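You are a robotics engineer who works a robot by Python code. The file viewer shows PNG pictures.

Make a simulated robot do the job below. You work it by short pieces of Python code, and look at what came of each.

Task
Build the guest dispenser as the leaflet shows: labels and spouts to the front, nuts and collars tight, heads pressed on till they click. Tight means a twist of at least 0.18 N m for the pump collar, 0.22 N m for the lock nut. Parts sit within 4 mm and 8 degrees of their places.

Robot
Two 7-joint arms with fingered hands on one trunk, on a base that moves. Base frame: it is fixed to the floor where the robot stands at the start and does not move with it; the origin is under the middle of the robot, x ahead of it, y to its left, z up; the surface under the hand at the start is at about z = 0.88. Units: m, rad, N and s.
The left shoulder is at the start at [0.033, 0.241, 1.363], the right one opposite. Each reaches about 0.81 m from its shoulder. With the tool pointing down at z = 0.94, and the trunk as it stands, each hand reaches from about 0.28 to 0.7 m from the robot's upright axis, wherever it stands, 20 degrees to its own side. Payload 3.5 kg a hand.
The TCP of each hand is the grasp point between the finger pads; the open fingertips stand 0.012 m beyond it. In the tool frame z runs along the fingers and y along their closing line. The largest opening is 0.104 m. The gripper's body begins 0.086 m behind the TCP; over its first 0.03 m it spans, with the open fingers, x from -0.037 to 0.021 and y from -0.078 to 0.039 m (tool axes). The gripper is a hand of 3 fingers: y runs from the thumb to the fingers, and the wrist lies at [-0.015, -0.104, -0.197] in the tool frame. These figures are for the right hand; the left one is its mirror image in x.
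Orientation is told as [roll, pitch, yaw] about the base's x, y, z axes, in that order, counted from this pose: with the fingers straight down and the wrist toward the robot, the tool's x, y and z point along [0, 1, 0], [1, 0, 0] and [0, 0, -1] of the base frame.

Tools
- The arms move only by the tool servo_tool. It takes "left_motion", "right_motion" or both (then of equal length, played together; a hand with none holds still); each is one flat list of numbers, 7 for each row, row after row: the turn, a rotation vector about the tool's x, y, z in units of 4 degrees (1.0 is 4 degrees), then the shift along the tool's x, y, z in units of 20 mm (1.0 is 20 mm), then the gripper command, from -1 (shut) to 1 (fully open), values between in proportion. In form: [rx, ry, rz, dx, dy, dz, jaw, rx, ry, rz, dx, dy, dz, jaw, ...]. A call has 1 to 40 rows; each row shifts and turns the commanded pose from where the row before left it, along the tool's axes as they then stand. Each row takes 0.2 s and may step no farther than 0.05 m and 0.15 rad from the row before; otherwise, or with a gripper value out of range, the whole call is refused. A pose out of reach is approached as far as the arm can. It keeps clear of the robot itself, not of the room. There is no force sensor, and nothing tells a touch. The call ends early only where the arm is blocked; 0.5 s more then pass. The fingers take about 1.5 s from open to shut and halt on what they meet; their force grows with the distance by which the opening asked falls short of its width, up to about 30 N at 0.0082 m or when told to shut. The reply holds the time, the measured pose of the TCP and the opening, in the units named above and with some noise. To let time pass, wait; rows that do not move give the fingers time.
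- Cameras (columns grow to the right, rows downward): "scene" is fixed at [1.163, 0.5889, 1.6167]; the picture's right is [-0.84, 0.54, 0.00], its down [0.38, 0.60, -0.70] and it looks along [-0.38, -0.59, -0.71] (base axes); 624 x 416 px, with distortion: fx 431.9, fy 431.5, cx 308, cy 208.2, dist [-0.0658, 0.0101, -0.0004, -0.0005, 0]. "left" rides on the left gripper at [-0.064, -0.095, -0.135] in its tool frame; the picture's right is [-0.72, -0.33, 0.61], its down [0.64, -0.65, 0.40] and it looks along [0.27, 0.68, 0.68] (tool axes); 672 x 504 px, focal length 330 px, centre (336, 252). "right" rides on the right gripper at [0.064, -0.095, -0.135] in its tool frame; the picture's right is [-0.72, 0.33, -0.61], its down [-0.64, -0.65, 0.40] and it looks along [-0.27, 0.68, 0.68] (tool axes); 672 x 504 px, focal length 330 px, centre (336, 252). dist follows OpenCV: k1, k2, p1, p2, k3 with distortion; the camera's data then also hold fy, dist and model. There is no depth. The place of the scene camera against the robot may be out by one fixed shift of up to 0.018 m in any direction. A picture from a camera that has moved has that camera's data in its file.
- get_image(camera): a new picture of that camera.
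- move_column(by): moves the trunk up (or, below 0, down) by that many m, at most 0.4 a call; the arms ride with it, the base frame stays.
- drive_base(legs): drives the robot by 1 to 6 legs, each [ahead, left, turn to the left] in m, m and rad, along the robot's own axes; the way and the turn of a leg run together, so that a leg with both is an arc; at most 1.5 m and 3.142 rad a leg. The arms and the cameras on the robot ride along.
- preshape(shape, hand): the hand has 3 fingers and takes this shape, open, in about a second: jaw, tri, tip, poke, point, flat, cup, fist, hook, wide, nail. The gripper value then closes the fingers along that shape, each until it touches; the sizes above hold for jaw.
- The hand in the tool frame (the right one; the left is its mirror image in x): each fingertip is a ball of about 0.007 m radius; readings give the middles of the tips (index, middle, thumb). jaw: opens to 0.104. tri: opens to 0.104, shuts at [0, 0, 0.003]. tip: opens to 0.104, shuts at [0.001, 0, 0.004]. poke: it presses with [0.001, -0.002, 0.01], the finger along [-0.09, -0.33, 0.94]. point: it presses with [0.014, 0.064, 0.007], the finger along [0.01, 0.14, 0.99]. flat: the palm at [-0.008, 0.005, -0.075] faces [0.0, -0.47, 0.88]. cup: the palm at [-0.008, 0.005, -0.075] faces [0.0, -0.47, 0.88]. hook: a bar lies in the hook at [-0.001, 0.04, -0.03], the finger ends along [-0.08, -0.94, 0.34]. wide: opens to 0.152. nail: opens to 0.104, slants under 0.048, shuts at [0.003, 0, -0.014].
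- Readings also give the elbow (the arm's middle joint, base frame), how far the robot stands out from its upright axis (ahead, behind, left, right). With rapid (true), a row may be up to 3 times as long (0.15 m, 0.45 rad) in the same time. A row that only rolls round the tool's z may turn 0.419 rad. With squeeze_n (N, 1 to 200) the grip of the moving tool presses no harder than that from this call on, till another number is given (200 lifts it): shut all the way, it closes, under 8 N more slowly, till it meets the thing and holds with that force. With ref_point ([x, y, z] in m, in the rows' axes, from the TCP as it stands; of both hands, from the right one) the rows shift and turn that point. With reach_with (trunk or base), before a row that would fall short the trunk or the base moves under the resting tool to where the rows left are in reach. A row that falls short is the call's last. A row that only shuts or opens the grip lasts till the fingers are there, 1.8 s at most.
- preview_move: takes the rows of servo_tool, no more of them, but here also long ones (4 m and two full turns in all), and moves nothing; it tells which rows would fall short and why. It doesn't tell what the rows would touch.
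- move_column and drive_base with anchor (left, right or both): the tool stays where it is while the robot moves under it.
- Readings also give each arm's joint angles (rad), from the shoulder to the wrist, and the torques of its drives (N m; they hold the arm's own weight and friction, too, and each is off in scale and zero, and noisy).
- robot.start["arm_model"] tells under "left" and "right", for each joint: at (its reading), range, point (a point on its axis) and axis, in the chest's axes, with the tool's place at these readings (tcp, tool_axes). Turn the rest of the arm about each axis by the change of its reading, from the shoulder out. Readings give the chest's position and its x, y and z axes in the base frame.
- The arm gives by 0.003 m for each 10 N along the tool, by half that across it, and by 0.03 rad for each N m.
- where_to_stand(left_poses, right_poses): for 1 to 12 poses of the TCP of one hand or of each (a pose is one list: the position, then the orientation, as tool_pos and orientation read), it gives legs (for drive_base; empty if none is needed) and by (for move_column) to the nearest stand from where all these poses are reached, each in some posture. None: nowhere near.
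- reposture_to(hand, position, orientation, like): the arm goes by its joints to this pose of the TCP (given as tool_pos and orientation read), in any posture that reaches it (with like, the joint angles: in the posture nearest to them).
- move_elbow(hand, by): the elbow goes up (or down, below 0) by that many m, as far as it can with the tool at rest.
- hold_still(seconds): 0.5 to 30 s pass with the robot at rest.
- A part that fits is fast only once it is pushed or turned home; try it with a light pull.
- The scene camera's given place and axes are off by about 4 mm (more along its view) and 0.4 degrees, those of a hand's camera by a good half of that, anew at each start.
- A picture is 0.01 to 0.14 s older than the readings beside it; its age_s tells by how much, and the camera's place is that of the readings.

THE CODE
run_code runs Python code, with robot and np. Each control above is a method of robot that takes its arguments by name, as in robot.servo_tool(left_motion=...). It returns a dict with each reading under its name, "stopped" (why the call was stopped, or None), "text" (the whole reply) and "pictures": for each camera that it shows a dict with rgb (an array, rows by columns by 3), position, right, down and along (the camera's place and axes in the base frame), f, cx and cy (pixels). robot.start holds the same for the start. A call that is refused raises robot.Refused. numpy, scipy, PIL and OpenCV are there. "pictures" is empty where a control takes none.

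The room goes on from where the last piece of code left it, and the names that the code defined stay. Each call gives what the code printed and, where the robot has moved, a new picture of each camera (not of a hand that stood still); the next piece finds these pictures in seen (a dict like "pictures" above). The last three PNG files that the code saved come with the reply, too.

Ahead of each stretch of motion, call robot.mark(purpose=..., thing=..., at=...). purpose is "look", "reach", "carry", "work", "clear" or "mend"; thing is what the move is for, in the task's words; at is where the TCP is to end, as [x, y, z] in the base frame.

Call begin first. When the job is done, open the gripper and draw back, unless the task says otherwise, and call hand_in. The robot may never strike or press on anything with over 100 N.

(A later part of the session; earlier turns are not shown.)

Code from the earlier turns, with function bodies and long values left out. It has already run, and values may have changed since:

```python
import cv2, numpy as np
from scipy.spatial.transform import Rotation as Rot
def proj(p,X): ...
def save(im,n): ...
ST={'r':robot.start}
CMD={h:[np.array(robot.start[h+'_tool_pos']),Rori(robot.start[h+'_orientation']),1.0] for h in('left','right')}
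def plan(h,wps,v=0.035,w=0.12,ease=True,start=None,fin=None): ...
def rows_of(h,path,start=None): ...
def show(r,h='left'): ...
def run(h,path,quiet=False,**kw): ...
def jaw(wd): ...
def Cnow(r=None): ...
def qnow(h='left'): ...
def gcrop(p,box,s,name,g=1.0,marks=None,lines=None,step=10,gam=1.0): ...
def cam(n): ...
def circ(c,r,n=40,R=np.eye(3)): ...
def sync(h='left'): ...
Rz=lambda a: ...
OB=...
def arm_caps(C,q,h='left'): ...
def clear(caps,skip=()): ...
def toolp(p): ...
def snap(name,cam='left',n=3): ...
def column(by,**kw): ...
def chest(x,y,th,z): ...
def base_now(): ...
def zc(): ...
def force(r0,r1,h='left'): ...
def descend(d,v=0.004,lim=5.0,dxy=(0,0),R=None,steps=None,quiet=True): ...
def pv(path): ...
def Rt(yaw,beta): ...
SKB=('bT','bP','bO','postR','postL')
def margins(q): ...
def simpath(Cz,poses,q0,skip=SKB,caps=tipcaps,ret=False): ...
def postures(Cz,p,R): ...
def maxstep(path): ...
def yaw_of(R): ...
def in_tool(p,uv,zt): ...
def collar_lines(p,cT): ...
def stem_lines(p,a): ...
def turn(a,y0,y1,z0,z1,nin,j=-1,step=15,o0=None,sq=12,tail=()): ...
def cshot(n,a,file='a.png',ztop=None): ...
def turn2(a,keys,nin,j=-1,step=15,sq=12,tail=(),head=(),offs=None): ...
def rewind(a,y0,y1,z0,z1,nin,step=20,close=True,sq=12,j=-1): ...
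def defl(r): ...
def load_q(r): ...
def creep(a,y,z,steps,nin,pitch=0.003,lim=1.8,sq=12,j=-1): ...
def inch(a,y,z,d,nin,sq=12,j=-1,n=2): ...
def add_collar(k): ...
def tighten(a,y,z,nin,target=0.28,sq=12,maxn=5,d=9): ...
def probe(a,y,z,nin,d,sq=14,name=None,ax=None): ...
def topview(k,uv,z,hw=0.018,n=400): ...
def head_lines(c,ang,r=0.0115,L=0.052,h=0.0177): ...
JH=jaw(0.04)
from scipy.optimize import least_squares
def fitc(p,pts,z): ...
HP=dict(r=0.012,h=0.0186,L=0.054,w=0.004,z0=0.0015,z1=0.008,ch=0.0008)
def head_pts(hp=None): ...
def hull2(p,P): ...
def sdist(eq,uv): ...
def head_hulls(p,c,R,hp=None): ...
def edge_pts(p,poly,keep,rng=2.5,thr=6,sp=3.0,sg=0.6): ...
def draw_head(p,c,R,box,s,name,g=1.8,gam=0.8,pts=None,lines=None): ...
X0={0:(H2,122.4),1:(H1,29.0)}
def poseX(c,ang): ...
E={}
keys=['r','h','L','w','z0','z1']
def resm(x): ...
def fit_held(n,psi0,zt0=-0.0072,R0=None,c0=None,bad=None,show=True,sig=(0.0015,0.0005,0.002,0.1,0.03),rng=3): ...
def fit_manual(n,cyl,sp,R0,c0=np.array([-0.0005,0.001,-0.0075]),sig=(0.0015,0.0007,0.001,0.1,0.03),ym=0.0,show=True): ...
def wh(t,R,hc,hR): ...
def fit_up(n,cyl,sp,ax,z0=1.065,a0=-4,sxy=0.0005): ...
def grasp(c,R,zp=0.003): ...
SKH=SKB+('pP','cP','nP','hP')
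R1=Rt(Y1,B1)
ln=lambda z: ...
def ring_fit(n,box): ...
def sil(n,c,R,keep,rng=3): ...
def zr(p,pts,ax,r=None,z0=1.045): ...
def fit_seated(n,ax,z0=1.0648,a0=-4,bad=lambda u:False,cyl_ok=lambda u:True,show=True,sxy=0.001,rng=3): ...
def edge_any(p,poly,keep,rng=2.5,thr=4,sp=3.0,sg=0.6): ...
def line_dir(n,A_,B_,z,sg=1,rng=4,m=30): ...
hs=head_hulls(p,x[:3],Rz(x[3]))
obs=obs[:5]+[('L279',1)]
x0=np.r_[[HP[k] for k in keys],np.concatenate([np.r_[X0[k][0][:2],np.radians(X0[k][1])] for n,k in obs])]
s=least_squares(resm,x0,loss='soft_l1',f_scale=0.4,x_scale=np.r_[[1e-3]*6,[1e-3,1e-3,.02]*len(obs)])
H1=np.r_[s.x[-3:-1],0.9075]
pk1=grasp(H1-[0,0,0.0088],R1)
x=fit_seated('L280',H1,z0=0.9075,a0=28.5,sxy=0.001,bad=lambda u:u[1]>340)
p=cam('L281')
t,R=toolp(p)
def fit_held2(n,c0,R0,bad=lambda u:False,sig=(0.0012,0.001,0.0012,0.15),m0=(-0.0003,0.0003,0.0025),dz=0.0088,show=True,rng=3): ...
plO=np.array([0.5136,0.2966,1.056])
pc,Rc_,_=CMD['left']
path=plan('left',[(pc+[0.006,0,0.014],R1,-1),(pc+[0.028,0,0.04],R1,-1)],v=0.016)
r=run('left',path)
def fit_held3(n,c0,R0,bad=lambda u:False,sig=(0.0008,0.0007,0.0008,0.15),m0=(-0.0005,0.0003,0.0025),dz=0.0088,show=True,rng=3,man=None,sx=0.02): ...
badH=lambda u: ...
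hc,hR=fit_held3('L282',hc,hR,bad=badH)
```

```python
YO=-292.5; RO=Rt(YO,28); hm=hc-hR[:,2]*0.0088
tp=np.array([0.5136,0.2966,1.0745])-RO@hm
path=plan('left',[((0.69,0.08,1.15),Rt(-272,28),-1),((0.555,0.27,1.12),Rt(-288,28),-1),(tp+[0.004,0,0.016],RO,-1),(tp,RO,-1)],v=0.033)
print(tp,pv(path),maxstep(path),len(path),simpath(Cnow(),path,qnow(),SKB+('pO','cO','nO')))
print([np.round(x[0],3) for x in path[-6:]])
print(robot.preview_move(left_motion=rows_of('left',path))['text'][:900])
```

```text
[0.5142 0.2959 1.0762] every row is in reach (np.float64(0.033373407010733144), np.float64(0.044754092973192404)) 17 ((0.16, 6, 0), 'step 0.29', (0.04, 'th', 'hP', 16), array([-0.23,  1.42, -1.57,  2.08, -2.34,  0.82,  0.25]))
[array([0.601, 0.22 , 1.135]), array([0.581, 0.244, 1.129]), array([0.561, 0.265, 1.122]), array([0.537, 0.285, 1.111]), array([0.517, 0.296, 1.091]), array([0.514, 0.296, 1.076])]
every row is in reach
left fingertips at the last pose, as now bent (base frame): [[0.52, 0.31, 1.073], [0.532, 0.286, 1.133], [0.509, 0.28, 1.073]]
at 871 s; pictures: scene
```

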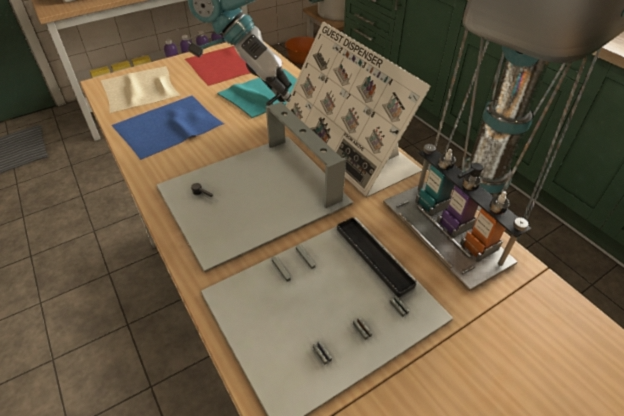

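```python
r=run('left',path)
snap('L283'); snap('S113','scene'); print(r['left_fingertips'])
hc,hR=fit_held3('L283',hc,hR,bad=badH)
p=cam('L283'); gcrop(p,(345,285,445,365),10,'b.png',g=1.3,step=5,lines=[circ(np.r_[0.5136,0.2966,1.029],.0172),circ(np.r_[0.5136,0.2966,1.054],.0022),circ(np.r_[0.5136,0.2966,1.0443],.0047)])
s=cam('S113'); t,R=toolp(p); draw_head(s,t+R@hc,R@hR,(470,160,530,220),12,'c.png',g=1.6,lines=stem_lines(s,np.array([0.5136,0.2966])));
```

```text
t 875.0 stop: None | left [0.514  0.2947 1.0765] [0.488 0.    1.181] w 0.0198 | err mm [-0.2 -1.2  0.3] mrad [-0. -1.  3.]
   q [-0.08, 1.424, -1.73, 2.079, -2.335, 0.806, 0.267] tau [-2.64, 8.66, -1.88, 1.98, 0.39, 0.52, 0.11] el [0.699, 0.1308, 1.4892] chest [0.1712, 0.0595, 1.5607]
[[-0.0017, 0.0157, 0.0041], [0.0092, -0.0015, -0.0591], [-0.0009, -0.0157, 0.002]]
in tool: mid [0.2 0.6 1.7] up [ 0.454 -0.004 -0.891] sd [0.19 0.45 0.5 ] [0.7 0.7 1. ] off 0.48
head top [0.5132 0.2961 1.0838] bottom [0.5129 0.2963 1.0641] up [ 0.0139 -0.0105  0.9998] spout -5.1
at 875 s; pictures: scene, left, a.png, b.png, c.png
```

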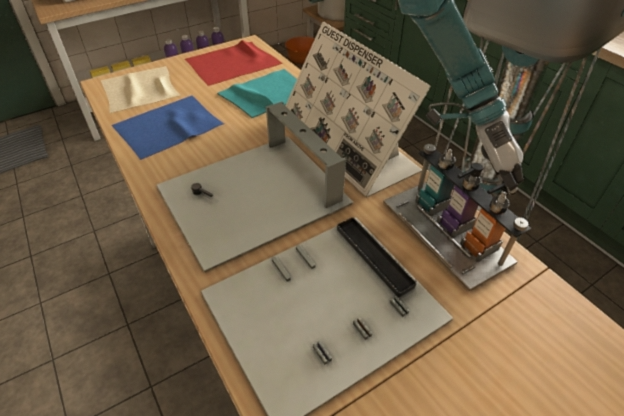

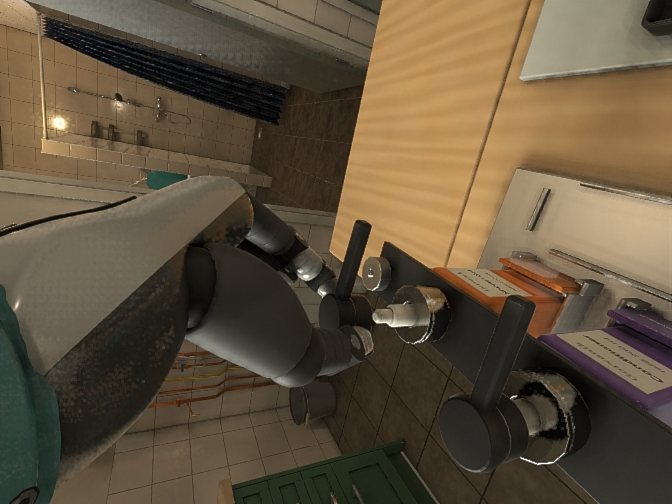

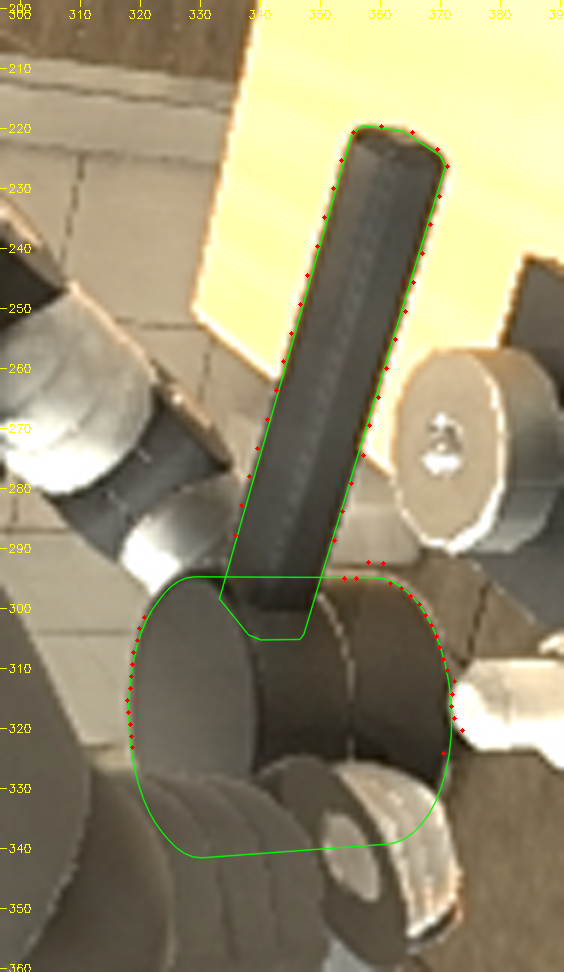

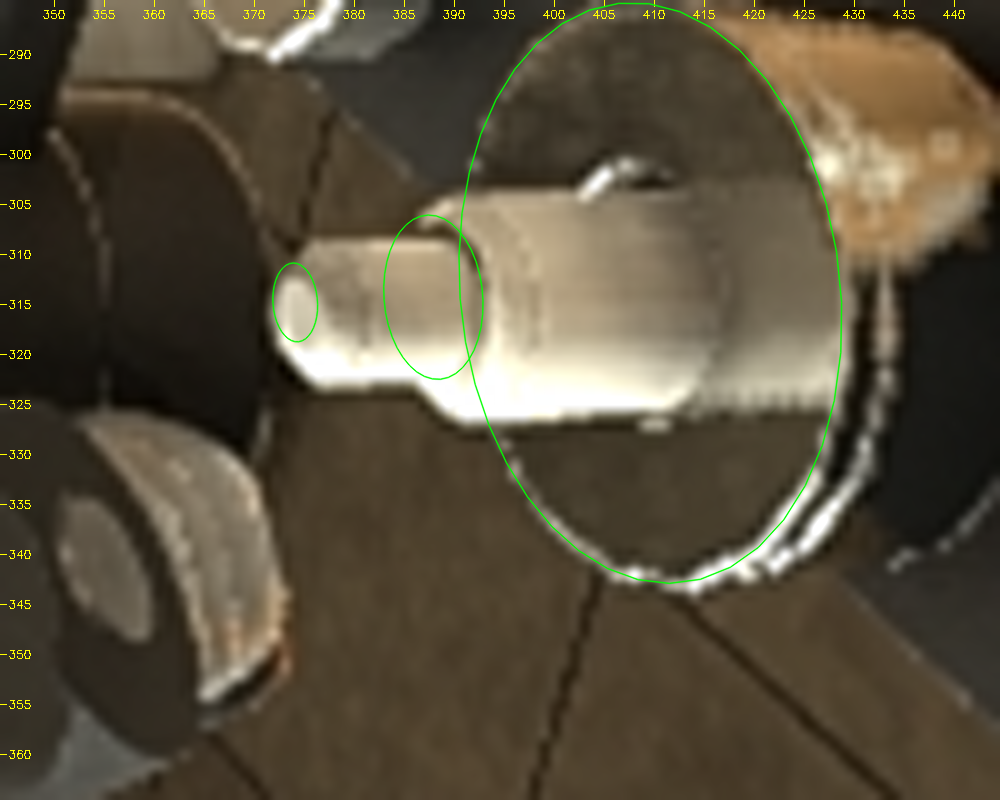

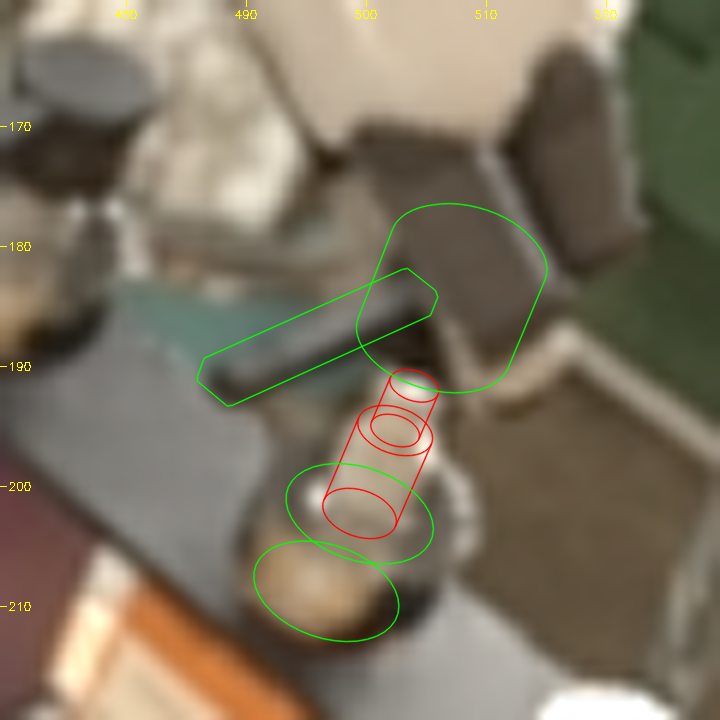

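```python
rA=ST['r']; AO=np.array([0.5134,0.2964])
robot.mark(purpose='work',thing='head',at=[0.514,0.295,1.056])
descend(0,steps=[0.0115],dxy=(0.0003,0.0003),v=0.004,lim=5); show(ST['r'])
snap('L284'); print(ST['r']['left_fingertips'])
hc,hR=fit_held3('L284',hc,hR,bad=lambda u:badH(u) or (u[0]>362 and u[1]>303))
p=cam('L284'); t,R=toolp(p); draw_head(p,t+R@hc,R@hR,(320,280,435,360),9,'b.png',g=1.3,gam=1,lines=[circ(np.r_[AO,1.029],.0172),circ(np.r_[AO,1.054],.0022),circ(np.r_[AO,1.0443],.0047)]);
```

```text
down 11.5 mm: force [-0.4  0.1 -0.2] give mm [ 0.4 -0.8  0.3] w 0.0198
t 876.0 stop: None | left [0.5147 0.2942 1.0653] [0.488 0.    1.181] w 0.0198 | err mm [ 0.2 -2.   0.6] mrad [-0. -1.  3.]
   q [-0.077, 1.391, -1.726, 2.033, -2.316, 0.799, 0.251] tau [-2.36, 8.64, -1.94, 1.9, 0.36, 0.63, 0.15] el [0.6985, 0.1335, 1.4794] chest [0.1711, 0.0595, 1.5607]
[[-0.0017, 0.0157, 0.0041], [0.0092, -0.0015, -0.0591], [-0.0009, -0.0157, 0.002]]
in tool: mid [0.3 0.9 1.6] up [ 0.455  0.    -0.89 ] sd [0.21 0.5  0.51] [0.8 0.7 1.1] off 0.49
head top [0.5143 0.2961 1.073 ] bottom [0.514  0.2962 1.0532] up [ 0.0155 -0.0055  0.9999] spout -5.8
at 876 s; pictures: scene, left, a.png, b.png
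```

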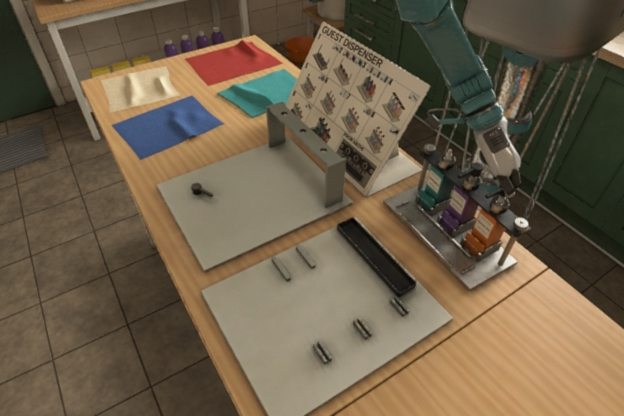

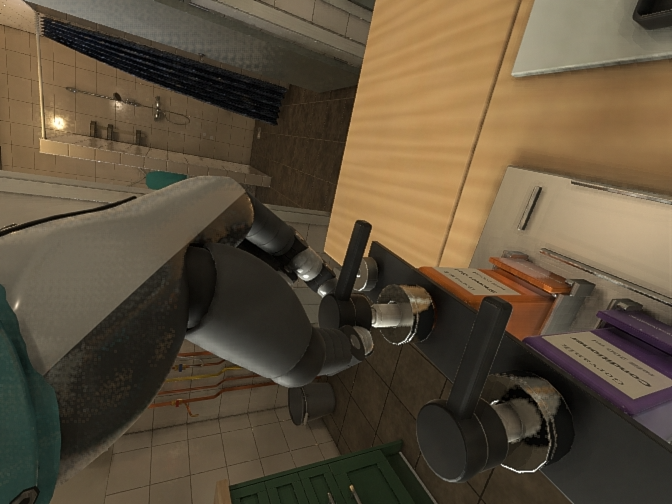

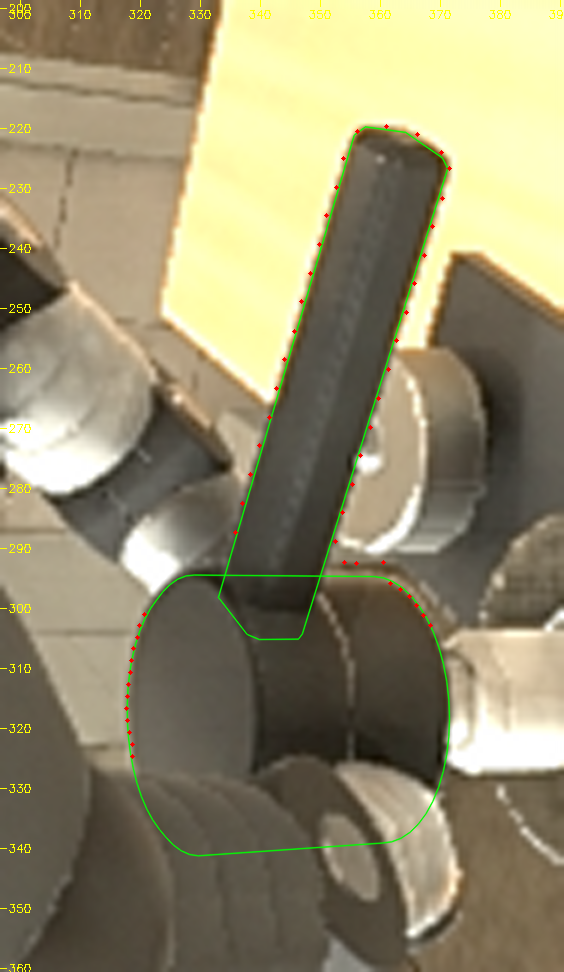

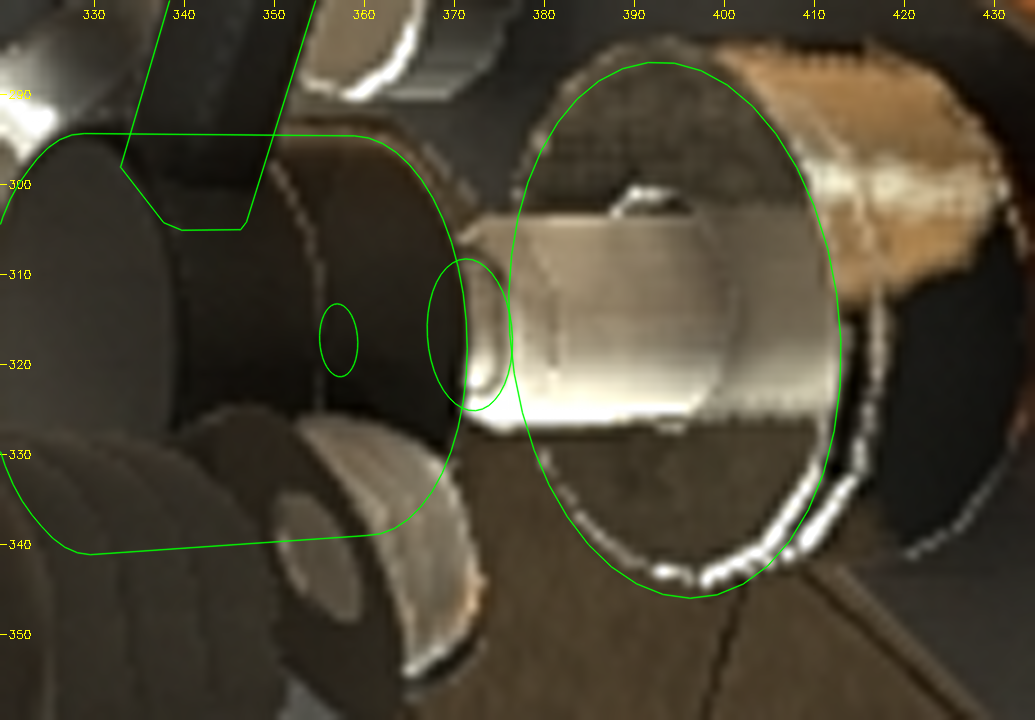

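```python
p=cam('L284'); t,R=toolp(p); b_=t+R@(hc-hR[:,2]*HP['h']); J=np.array([proj(p,b_+d)-proj(p,b_) for d in np.eye(3)*1e-3]).T; print(J,proj(p,b_),proj(p,b_-[0,0,0.009]))
dv=315.3-proj(p,b_-[0,0,0.009])[1]; g=J[1,:2]; dxy=g*dv/(g@g)*1e-3; print(dxy)
descend(0,steps=[0.008],dxy=dxy,v=0.003,lim=12); show(ST['r']); print(force(rA,ST['r']))
snap('L285'); print(ST['r']['left_fingertips'])
hc2,hR2=fit_held3('L285',hc,hR,bad=lambda u:badH(u) or (u[0]>350 and u[1]<303 and u[1]>288),sig=(0.001,0.001,0.0015,0.3),sx=0.05,m0=hc-hR[:,2]*0.0088)
p=cam('L285'); t,R=toolp(p); draw_head(p,t+R@hc2,R@hR2,(310,280,425,360),9,'b.png',g=1.3,gam=1,lines=[circ(np.r_[AO,1.029],.0172)]);
```

```text
[[ 0.3923 -0.886  -1.5306]
 [-1.6204 -0.8694  0.0655]] [358.7666 316.5389] [372.1927 315.9644]
[0.0003 0.0002]
  down 8.0 mm: force [ 0.3 -0.6  6.4] give mm [-1.   2.9  3.4] w 0.0198
t 876.9 stop: None | left [0.514  0.2973 1.0607] [ 0.489 -0.002  1.182] w 0.0198 | err mm [-0.8  0.9  4. ] mrad [ 2. -0.  4.]
   q [-0.077, 1.375, -1.724, 2.011, -2.304, 0.796, 0.243] tau [-1.0, 7.55, -1.01, 0.87, 0.05, 0.28, 0.16] el [0.6978, 0.1294, 1.4747] chest [0.1698, 0.0597, 1.5608]
[-0.2 -0.5  6.2]
[[0.0004, 0.0162, 0.0046], [0.0092, -0.0015, -0.0591], [-0.0007, -0.0149, 0.0017]]
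in tool: mid [1.2 1.3 0.3] up [ 0.498  0.028 -0.867] sd [0.32 0.63 0.78] [1.1 0.9 1.5] off 0.45
head top [0.5136 0.2981 1.0696] bottom [0.514  0.2974 1.0498] up [-0.0205  0.0355  0.9992] spout -6.8
at 877 s; pictures: scene, left, a.png, b.png
```

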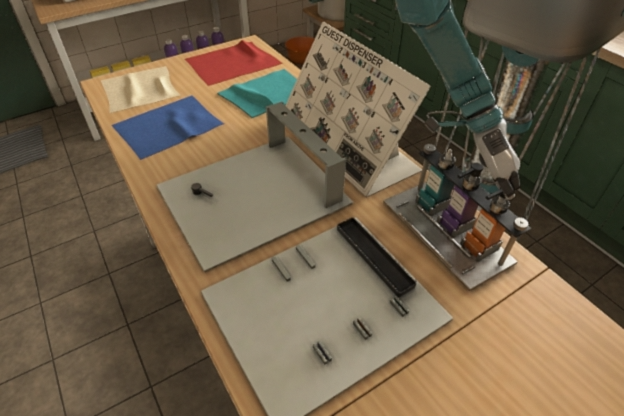

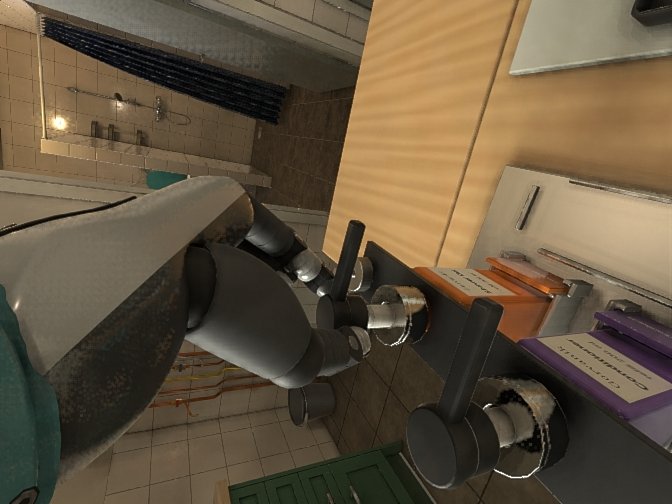

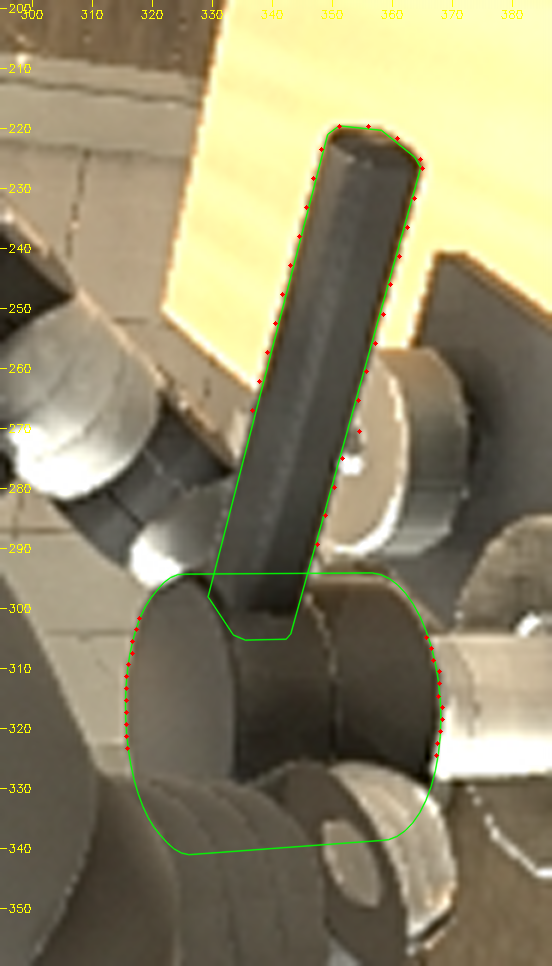

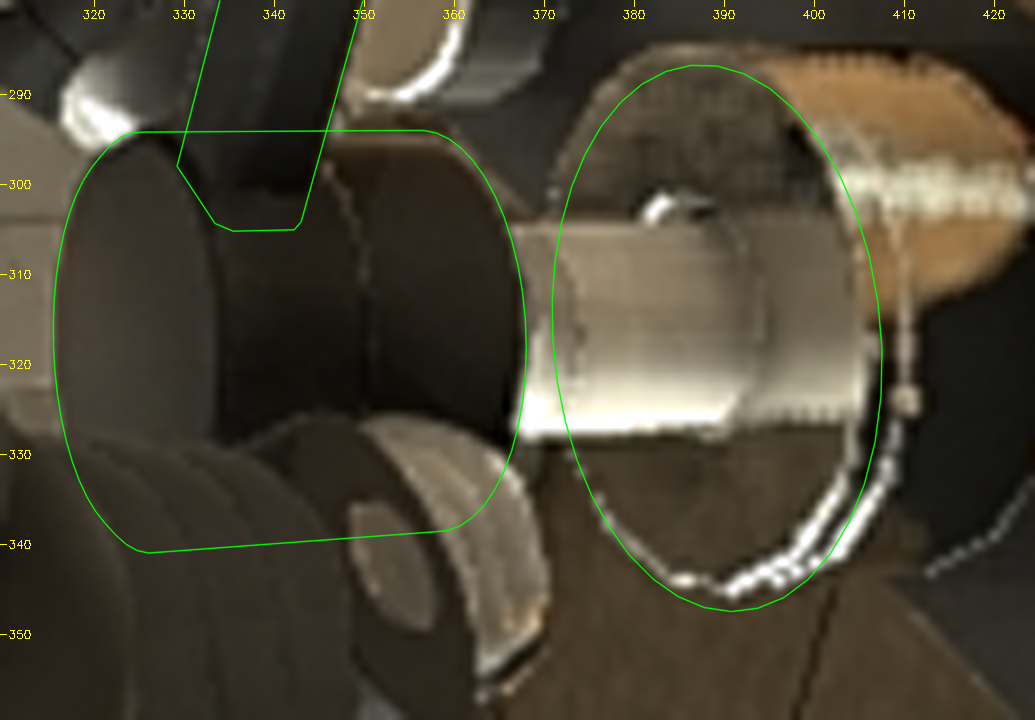

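```python
pc,Rc_,_=CMD['left']
r=run('left',plan('left',[(pc+[0,-0.0008,-0.012],None,-1)],v=0.0025,ease=False),squeeze_n=20); print(force(rA,r), r['left_fingertips'])
snap('L286')
hc2,hR2=fit_held3('L286',hc2,hR2,bad=lambda u:badH(u) or (u[0]>350 and u[1]<303 and u[1]>288),sig=(0.0015,0.001,0.0015,0.3),sx=0.05,m0=hc2-hR2[:,2]*0.0088+[0.0005,0,-0.001])
p=cam('L286'); t,R=toolp(p); draw_head(p,t+R@hc2,R@hR2,(300,280,415,360),9,'b.png',g=1.3,gam=1,lines=[circ(np.r_[AO,1.029],.0172)]);
```

```text
t 878.4 stop: None | left [0.5141 0.2964 1.0523] [ 0.489 -0.007  1.184] w 0.0192 | err mm [-0.7  0.8  7.6] mrad [ 7. -2.  6.]
   q [-0.075, 1.351, -1.721, 1.974, -2.283, 0.792, 0.225] tau [-0.51, 5.74, 0.17, -0.75, -0.64, -0.61, 0.13] el [0.6957, 0.1323, 1.4678] chest [0.1694, 0.0592, 1.5608]
[ 1.5 -3.3 19. ] [[0.0001, 0.0147, 0.0024], [0.0092, -0.0015, -0.0591], [0.002, -0.0149, 0.0018]]
in tool: mid [ 3.1  1.3 -1.4] up [ 0.484  0.006 -0.875] sd [0.31 0.65 0.78] [1.  0.9 1.5] off 0.45
head top [0.5133 0.2975 1.0641] bottom [0.5136 0.2974 1.0443] up [-0.0153  0.0049  0.9999] spout -4.7
at 878 s; pictures: scene, left, a.png, b.png
```

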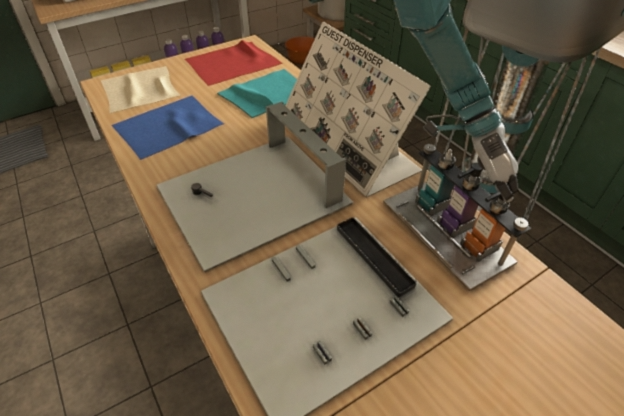

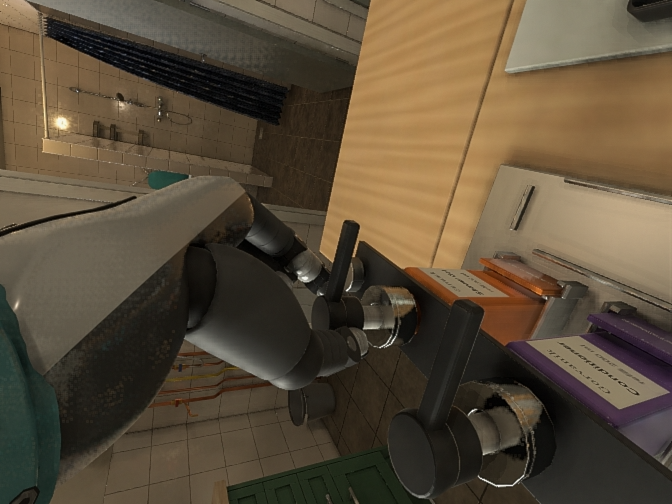

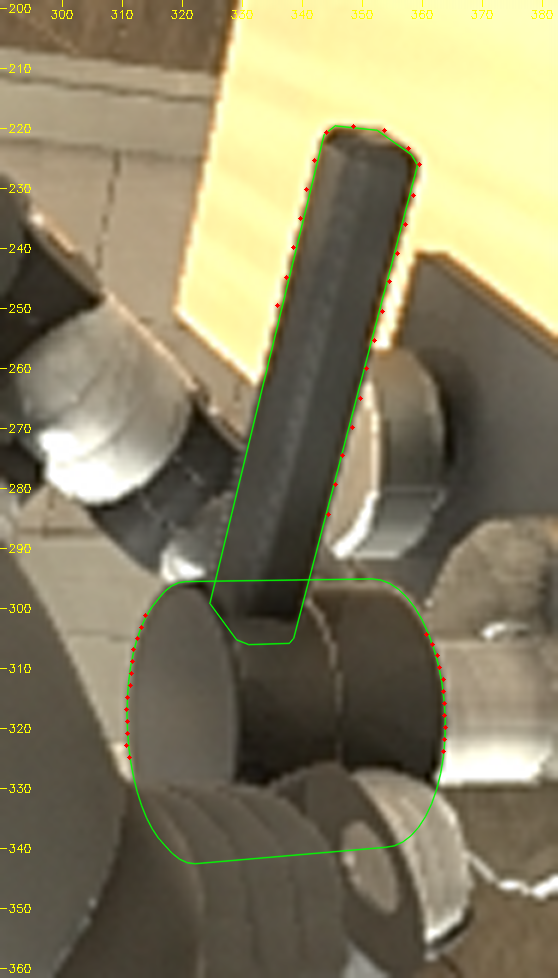

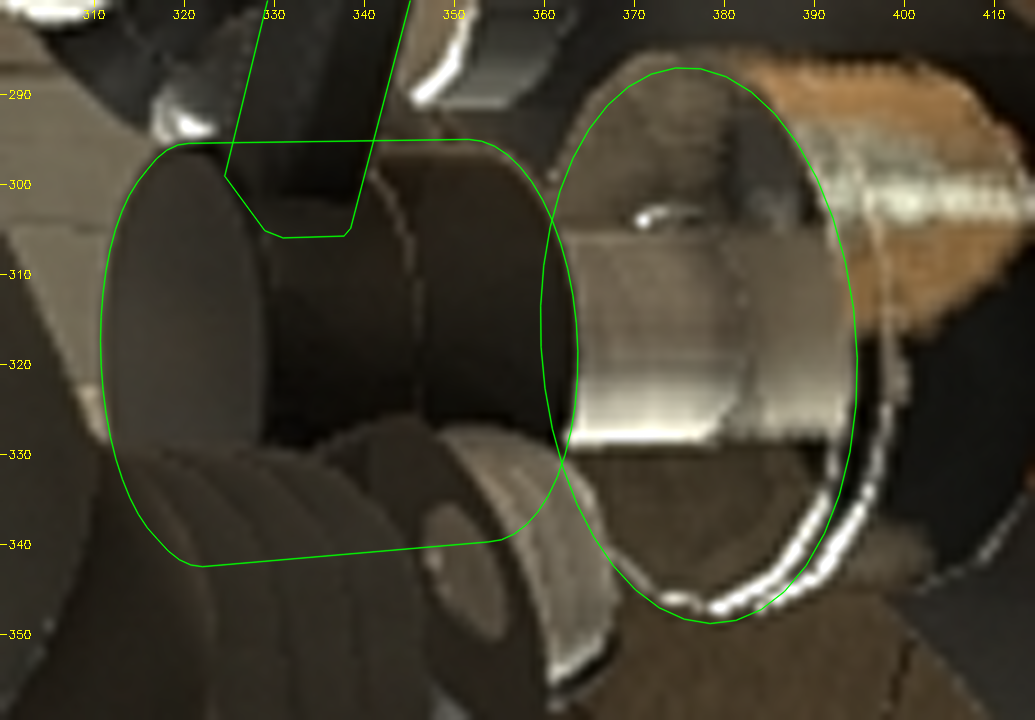

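```python
pc,Rc_,_=CMD['left']
r=run('left',plan('left',[(pc+[0,0.0008,0.012],None,-1)],v=0.004,ease=False)); print(force(rA,r), r['left_fingertips'])
snap('L287')
hc2,hR2=fit_held3('L287',hc2+[-0.001,0,0.002],hR2,bad=lambda u:badH(u) or (u[0]>350 and u[1]<303 and u[1]>288),sig=(0.0015,0.001,0.0015,0.3),sx=0.05,m0=np.array([0.0015,0.001,0.0003]),show=False)
save(np.vstack([gcrop(cam(n),(305,285,415,350),8,None,g=1.3,step=5) for n in('L286','L287')]),'b.png')
```

```text
t 879.5 stop: None | left [0.5145 0.2966 1.0552] [0.488 0.002 1.181] w 0.0191 | err mm [-0.3  0.2 -1.5] mrad [-2.  0.  3.]
   q [-0.08, 1.367, -1.719, 1.998, -2.306, 0.792, 0.241] tau [-3.79, 9.89, -2.8, 2.87, 0.73, 1.07, 0.11] el [0.6938, 0.1331, 1.4741] chest [0.1707, 0.0606, 1.5605]
[-0.9  0.7 -7.2] [[0.0001, 0.0147, 0.0024], [0.0092, -0.0015, -0.0591], [-0.0002, -0.0156, 0.0019]]
in tool: mid [1.2 1.  0.5] up [ 0.488  0.004 -0.873] sd [0.3  0.64 0.79] [1.  0.9 1.5] off 0.39
head top [0.5134 0.2972 1.0644] bottom [0.5137 0.297  1.0447] up [-0.0172  0.0131  0.9998] spout -4.9
at 879 s; pictures: scene, left, b.png
```

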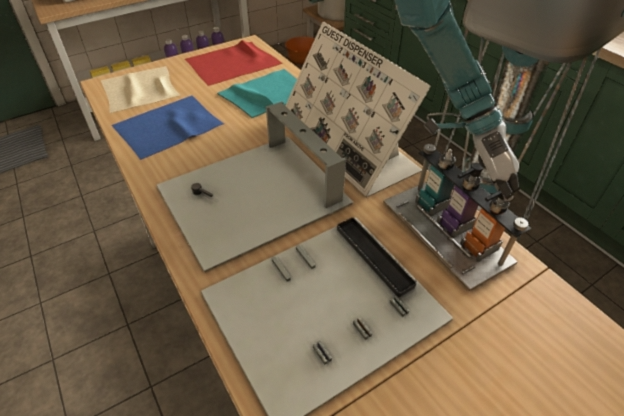

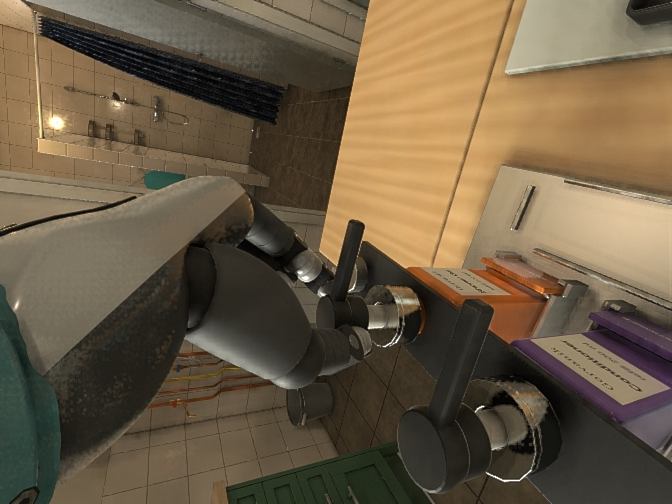

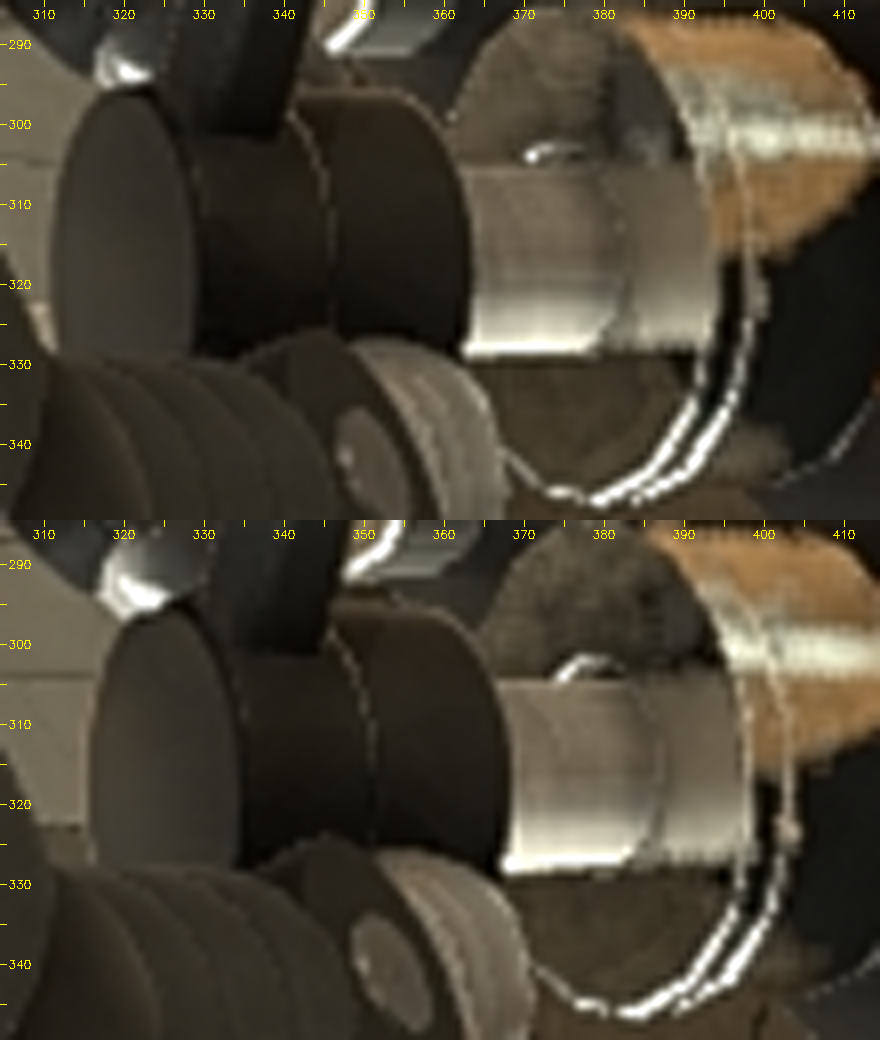

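```python
pc,Rc_,_=CMD['left']; p0=pc+[0,0,-0.0032]
robot.mark(purpose='clear',thing='head',at=[0.53,0.297,1.09])
r=run('left',[(p0,Rc_,-1),(p0,Rc_,-1)],squeeze_n=8); print(force(rA,r))
r=run('left',[(p0,Rc_,JH)]); print(force(rA,r), r['left_fingertips'])
snap('L288'); snap('S114','scene')
x=fit_seated('L288',np.array([0.5136,0.297]),z0=1.0642,a0=-4.5,rng=3,sxy=0.0004,bad=lambda u:u[1]>338)
x=fit_seated('L288',np.array([0.508,0.219]),z0=1.0642,a0=-1,rng=4,show=False,sxy=0.0005)
save(np.vstack([gcrop(cam(n),(305,285,415,350),8,None,g=1.3,step=5) for n in('L287','L288')]),'b.png')
```

```text
t 880.3 stop: None | left [0.5151 0.2957 1.0535] [0.488 0.001 1.181] w 0.0189 | err mm [ 0.3 -0.7 -0. ] mrad [-1. -0.  3.]
   q [-0.082, 1.361, -1.719, 1.993, -2.302, 0.792, 0.237] tau [-2.22, 9.33, -2.01, 2.23, 0.46, 0.61, 0.09] el [0.6966, 0.1304, 1.472] chest [0.1705, 0.0601, 1.5606]
[-0.5  1.2 -2.7]
t 881.7 stop: None | left [0.5152 0.2955 1.0536] [0.488 0.001 1.181] w 0.0389 | err mm [ 0.4 -0.9  0.1] mrad [-1. -0.  3.]
   q [-0.08, 1.363, -1.719, 1.993, -2.302, 0.792, 0.237] tau [-2.24, 8.71, -1.86, 1.95, 0.42, 0.54, 0.09] el [0.6966, 0.1304, 1.472] chest [0.1704, 0.0602, 1.5606]
[-0.1  0.3 -0.3] [[0.0001, 0.0271, 0.0044], [0.0089, -0.0042, -0.0486], [-0.0011, -0.0277, 0.0032]]
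L288 top [0.5134 0.2969 1.0637] spout -3.0
L288 top [0.508  0.2188 1.0634] spout -0.3
at 882 s; pictures: scene, left, a.png, b.png
```

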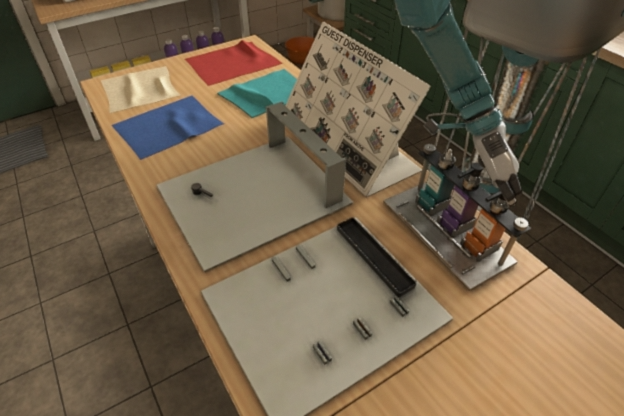

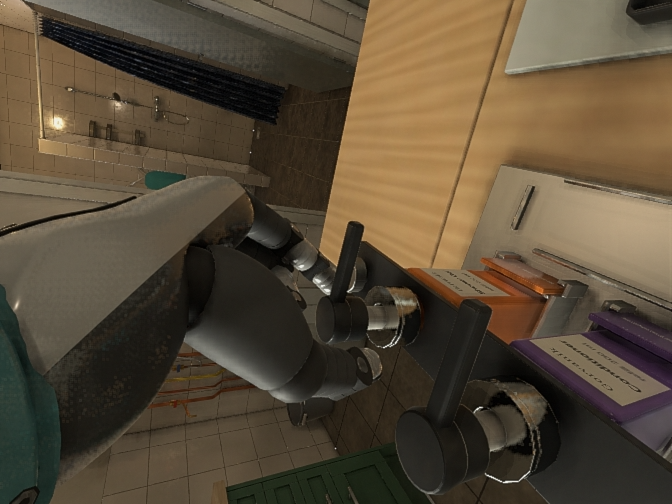

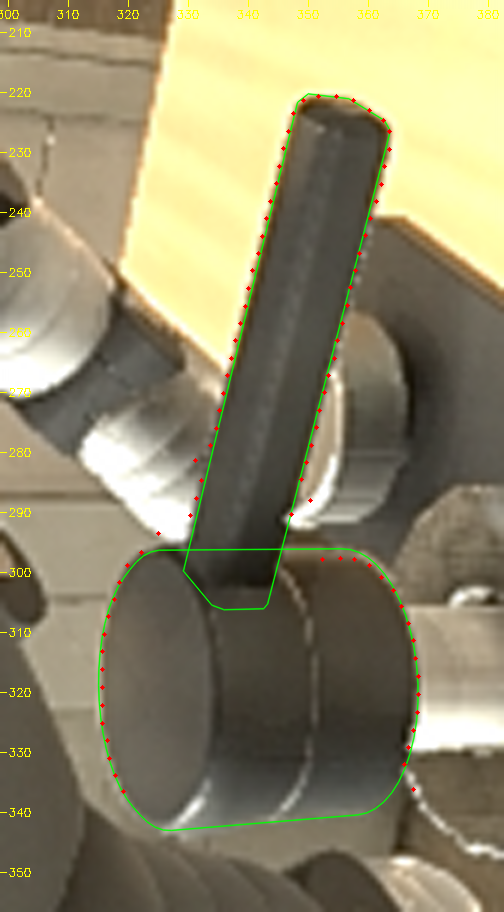

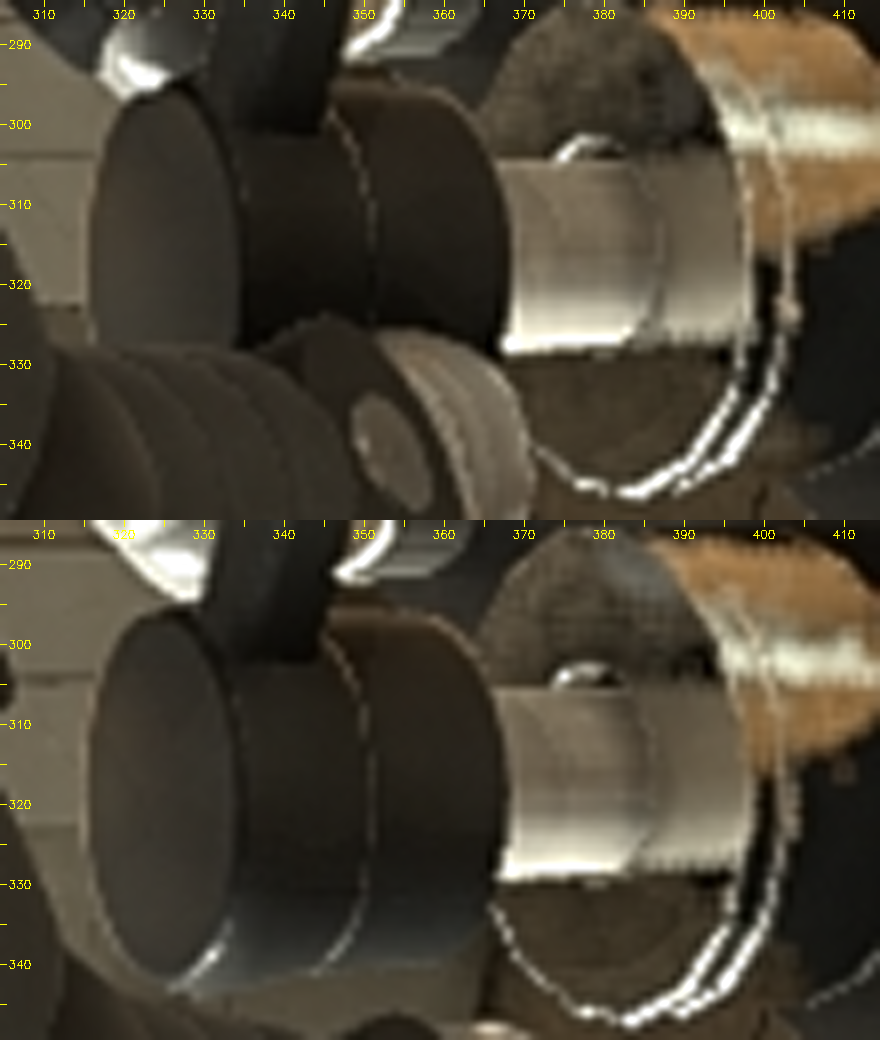

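```python
OB['hO']=(np.array([[0.5134,0.2969,1.055]]+[[0.5134+d*np.cos(-.05),0.2969+d*np.sin(-.05),1.056] for d in(0.02,0.03,0.04,0.047)]),0.010)
H3=np.array([0.9692,-0.2137,0.9075]); A3=113.
s=cam('S114'); draw_head(s,H3,Rz(np.radians(A3)),(180,172,225,205),16,'a.png',g=1.3,gam=1)
b=base_now(); AT=np.array([0.5017,0.1417])
for yaw in(-122,-130,-140):
  for be in(25,32,40):
    R=Rt(yaw,be); pk=grasp(H3-[0,0,0.0088],R); out=[]
    for z in(1.20,1.24,1.28,1.32):
        Cz=chest(*b,z); best=None
        for q in postures(Cz,pk,R):
            m=margins(q).min(); c2=clear(arm_caps(Cz,q))[0]
            if q[2]<0 and q[5]>0 and (best is None or m>best[1]): best=(z,round(m,2),np.round(q,2).tolist(),c2)
        out.append(best)
    print(yaw,be,*[o for o in out if o],sep='\n    ')
```

```text
-122
    25
    (1.2, np.float64(0.5), [0.78, 1.37, -0.89, 0.55, -0.73, 1.08, 1.11], (-0.017, 'upper', 'leaflet'))
-122
    32
    (1.2, np.float64(0.76), [0.46, 1.51, -0.83, 0.81, -0.41, 0.82, 0.97], (-0.009, 'upper', 'leaflet'))
    (1.24, np.float64(0.61), [0.45, 1.37, -0.74, 0.66, -0.52, 0.86, 0.92], (0.02, 'upper', 'leaflet'))
    (1.28, np.float64(0.29), [0.62, 1.17, -0.75, 0.34, -0.64, 0.97, 0.81], (0.044, 'upper', 'leaflet'))
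-122
    40
    (1.2, np.float64(0.95), [0.44, 1.61, -1.03, 1.0, 0.03, 0.61, 0.62], (-0.004, 'upper', 'leaflet'))
    (1.24, np.float64(0.82), [0.33, 1.48, -0.9, 0.87, -0.03, 0.63, 0.58], (0.027, 'upper', 'leaflet'))
    (1.28, np.float64(0.63), [0.29, 1.3, -0.7, 0.68, -0.27, 0.7, 0.62], (0.052, 'upper', 'leaflet'))
-130
    25
-130
    32
    (1.2, np.float64(0.51), [0.66, 1.38, -0.81, 0.56, -0.6, 1.09, 0.86], (-0.016, 'upper', 'leaflet'))
-130
    40
    (1.2, np.float64(0.75), [0.41, 1.52, -0.89, 0.8, -0.14, 0.85, 0.6], (-0.009, 'upper', 'leaflet'))
    (1.24, np.float64(0.58), [0.37, 1.36, -0.71, 0.63, -0.33, 0.9, 0.6], (0.019, 'upper', 'leaflet'))
-140
    25
-140
    32
-140
    40
    (1.2, np.float64(0.25), [0.8, 1.28, -0.89, 0.3, -0.53, 1.28, 0.52], (-0.022, 'upper', 'leaflet'))
at 882 s; pictures: a.png
```

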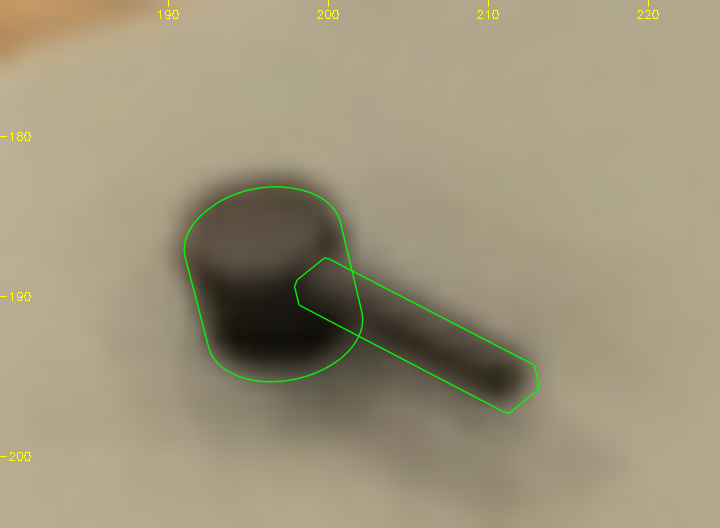

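```python
for yaw,be in((-15,0),(-5,0),(10,0),(-10,-15),(-10,15),(5,15),(5,-15)):
    R=Rt(yaw,be); pk=grasp(H3-[0,0,0.0088],R); out=[]
    for z in(1.26,1.30,1.34):
        Cz=chest(*b,z)
        for q in postures(Cz,pk,R):
            m=margins(q).min(); c2=clear(arm_caps(Cz,q))[0]
            if m>0.15 and c2[0]>0.02: out.append((z,round(float(m),2),np.round(q,2).tolist(),c2))
    print(yaw,be,*[o for o in out if o],sep='\n    ')
```

```text
-15
    0
    (1.26, 0.75, [0.9, 1.38, -1.26, 1.03, -2.11, 0.76, -2.0], (0.043, 'upper', 'leaflet'))
    (1.3, 0.84, [0.37, 1.08, -0.25, 0.89, 0.65, -0.89, 0.87], (0.052, 'upper', 'leaflet'))
    (1.3, 0.79, [0.92, 1.28, -1.4, 0.89, -2.07, 0.65, -1.98], (0.075, 'upper', 'leaflet'))
    (1.34, 0.62, [0.5, 1.0, -0.39, 0.67, 0.65, -0.75, 0.83], (0.077, 'fore', 'beam'))
    (1.34, 0.62, [0.89, 1.14, -1.46, 0.67, -1.97, 0.55, -2.05], (0.094, 'fore', 'beam'))
-5
    0
    (1.26, 0.96, [0.44, 1.2, -0.4, 1.01, 0.69, -1.05, 1.14], (0.027, 'upper', 'leaflet'))
    (1.26, 0.71, [1.04, 1.34, -1.4, 1.01, -2.15, 0.87, -1.8], (0.042, 'upper', 'leaflet'))
    (1.3, 0.81, [0.47, 1.08, -0.37, 0.86, 0.59, -0.98, 1.09], (0.052, 'upper', 'leaflet'))
    (1.3, 0.76, [1.02, 1.24, -1.5, 0.86, -2.1, 0.76, -1.79], (0.074, 'upper', 'leaflet'))
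    (1.34, 0.58, [0.57, 0.96, -0.4, 0.63, 0.52, -0.85, 1.03], (0.074, 'fore', 'beam'))
    (1.34, 0.58, [0.95, 1.1, -1.54, 0.63, -2.01, 0.65, -1.85], (0.09, 'fore', 'beam'))
10
    0
    (1.26, 0.85, [0.75, 1.2, -0.8, 0.91, 0.73, -1.16, 1.42], (0.03, 'upper', 'leaflet'))
    (1.26, 0.73, [1.18, 1.26, -1.55, 0.91, -2.13, 1.03, -1.59], (0.04, 'upper', 'leaflet'))
    (1.3, 0.68, [0.73, 1.07, -0.76, 0.73, 0.66, -1.07, 1.39], (0.057, 'upper', 'leaflet'))
    (1.3, 0.68, [1.09, 1.15, -1.57, 0.73, -2.09, 0.92, -1.6], (0.071, 'upper', 'leaflet'))
    (1.34, 0.34, [0.74, 0.78, 0.0, 0.39, -0.01, -0.94, 1.12], (0.07, 'fore', 'beam'))
    (1.34, 0.34, [0.96, 0.58, 1.38, 0.39, 1.82, 0.77, -2.32], (0.068, 'upper', 'leaflet'))
    (1.34, 0.35, [1.01, 0.95, -1.58, 0.4, -1.95, 0.8, -1.74], (0.083, 'fore', 'beam'))
-10
    -15
    (1.26, 0.84, [0.61, 1.47, -1.06, 1.1, -2.02, 0.52, -1.79], (0.046, 'upper', 'leaflet'))
    (1.3, 0.91, [0.13, 1.09, -0.02, 0.96, 0.78, -0.73, 0.98], (0.052, 'upper', 'leaflet'))
    (1.3, 0.84, [0.65, 1.36, -1.17, 0.96, -2.02, 0.44, -1.81], (0.077, 'upper', 'leaflet'))
    (1.34, 0.71, [0.26, 0.97, -0.03, 0.76, 0.73, -0.64, 0.84], (0.065, 'fore', 'beam'))
    (1.34, 0.71, [0.67, 1.22, -1.24, 0.76, -1.93, 0.36, -1.91], (0.091, 'fore', 'beam'))
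-10
    15
    (1.26, 0.8, [0.77, 1.13, -0.75, 0.85, 0.62, -1.16, 0.98], (0.026, 'upper', 'leaflet'))
    (1.26, 0.71, [1.24, 1.2, -1.64, 0.85, -2.15, 1.01, -1.99], (0.039, 'upper', 'leaflet'))
    (1.3, 0.61, [0.77, 1.01, -0.71, 0.66, 0.54, -1.05, 0.94], (0.054, 'upper', 'leaflet'))
    (1.3, 0.61, [1.15, 1.08, -1.67, 0.66, -2.08, 0.89, -2.01], (0.069, 'upper', 'leaflet'))
5
    15
    (1.26, 0.51, [0.98, 0.98, -0.83, 0.56, 0.54, -1.25, 1.08], (0.024, 'upper', 'leaflet'))
    (1.26, 0.51, [1.27, 1.04, -1.67, 0.56, -2.06, 1.12, -1.93], (0.034, 'upper', 'leaflet'))
5
    -15
    (1.26, 0.64, [0.84, 1.44, -1.28, 1.14, -2.22, 0.73, -1.39], (0.045, 'upper', 'leaflet'))
    (1.3, 0.96, [0.2, 1.08, -0.11, 1.01, 0.56, -0.89, 1.4], (0.051, 'upper', 'leaflet'))
    (1.3, 0.65, [0.89, 1.34, -1.44, 1.01, -2.22, 0.63, -1.34], (0.078, 'upper', 'leaflet'))
    (1.34, 0.77, [0.31, 0.99, -0.2, 0.82, 0.51, -0.77, 1.36], (0.063, 'fore', 'beam'))
    (1.34, 0.69, [0.86, 1.21, -1.52, 0.82, -2.17, 0.53, -1.35], (0.083, 'fore', 'beam'))
at 882 s; pictures: none, as the robot has not moved
```

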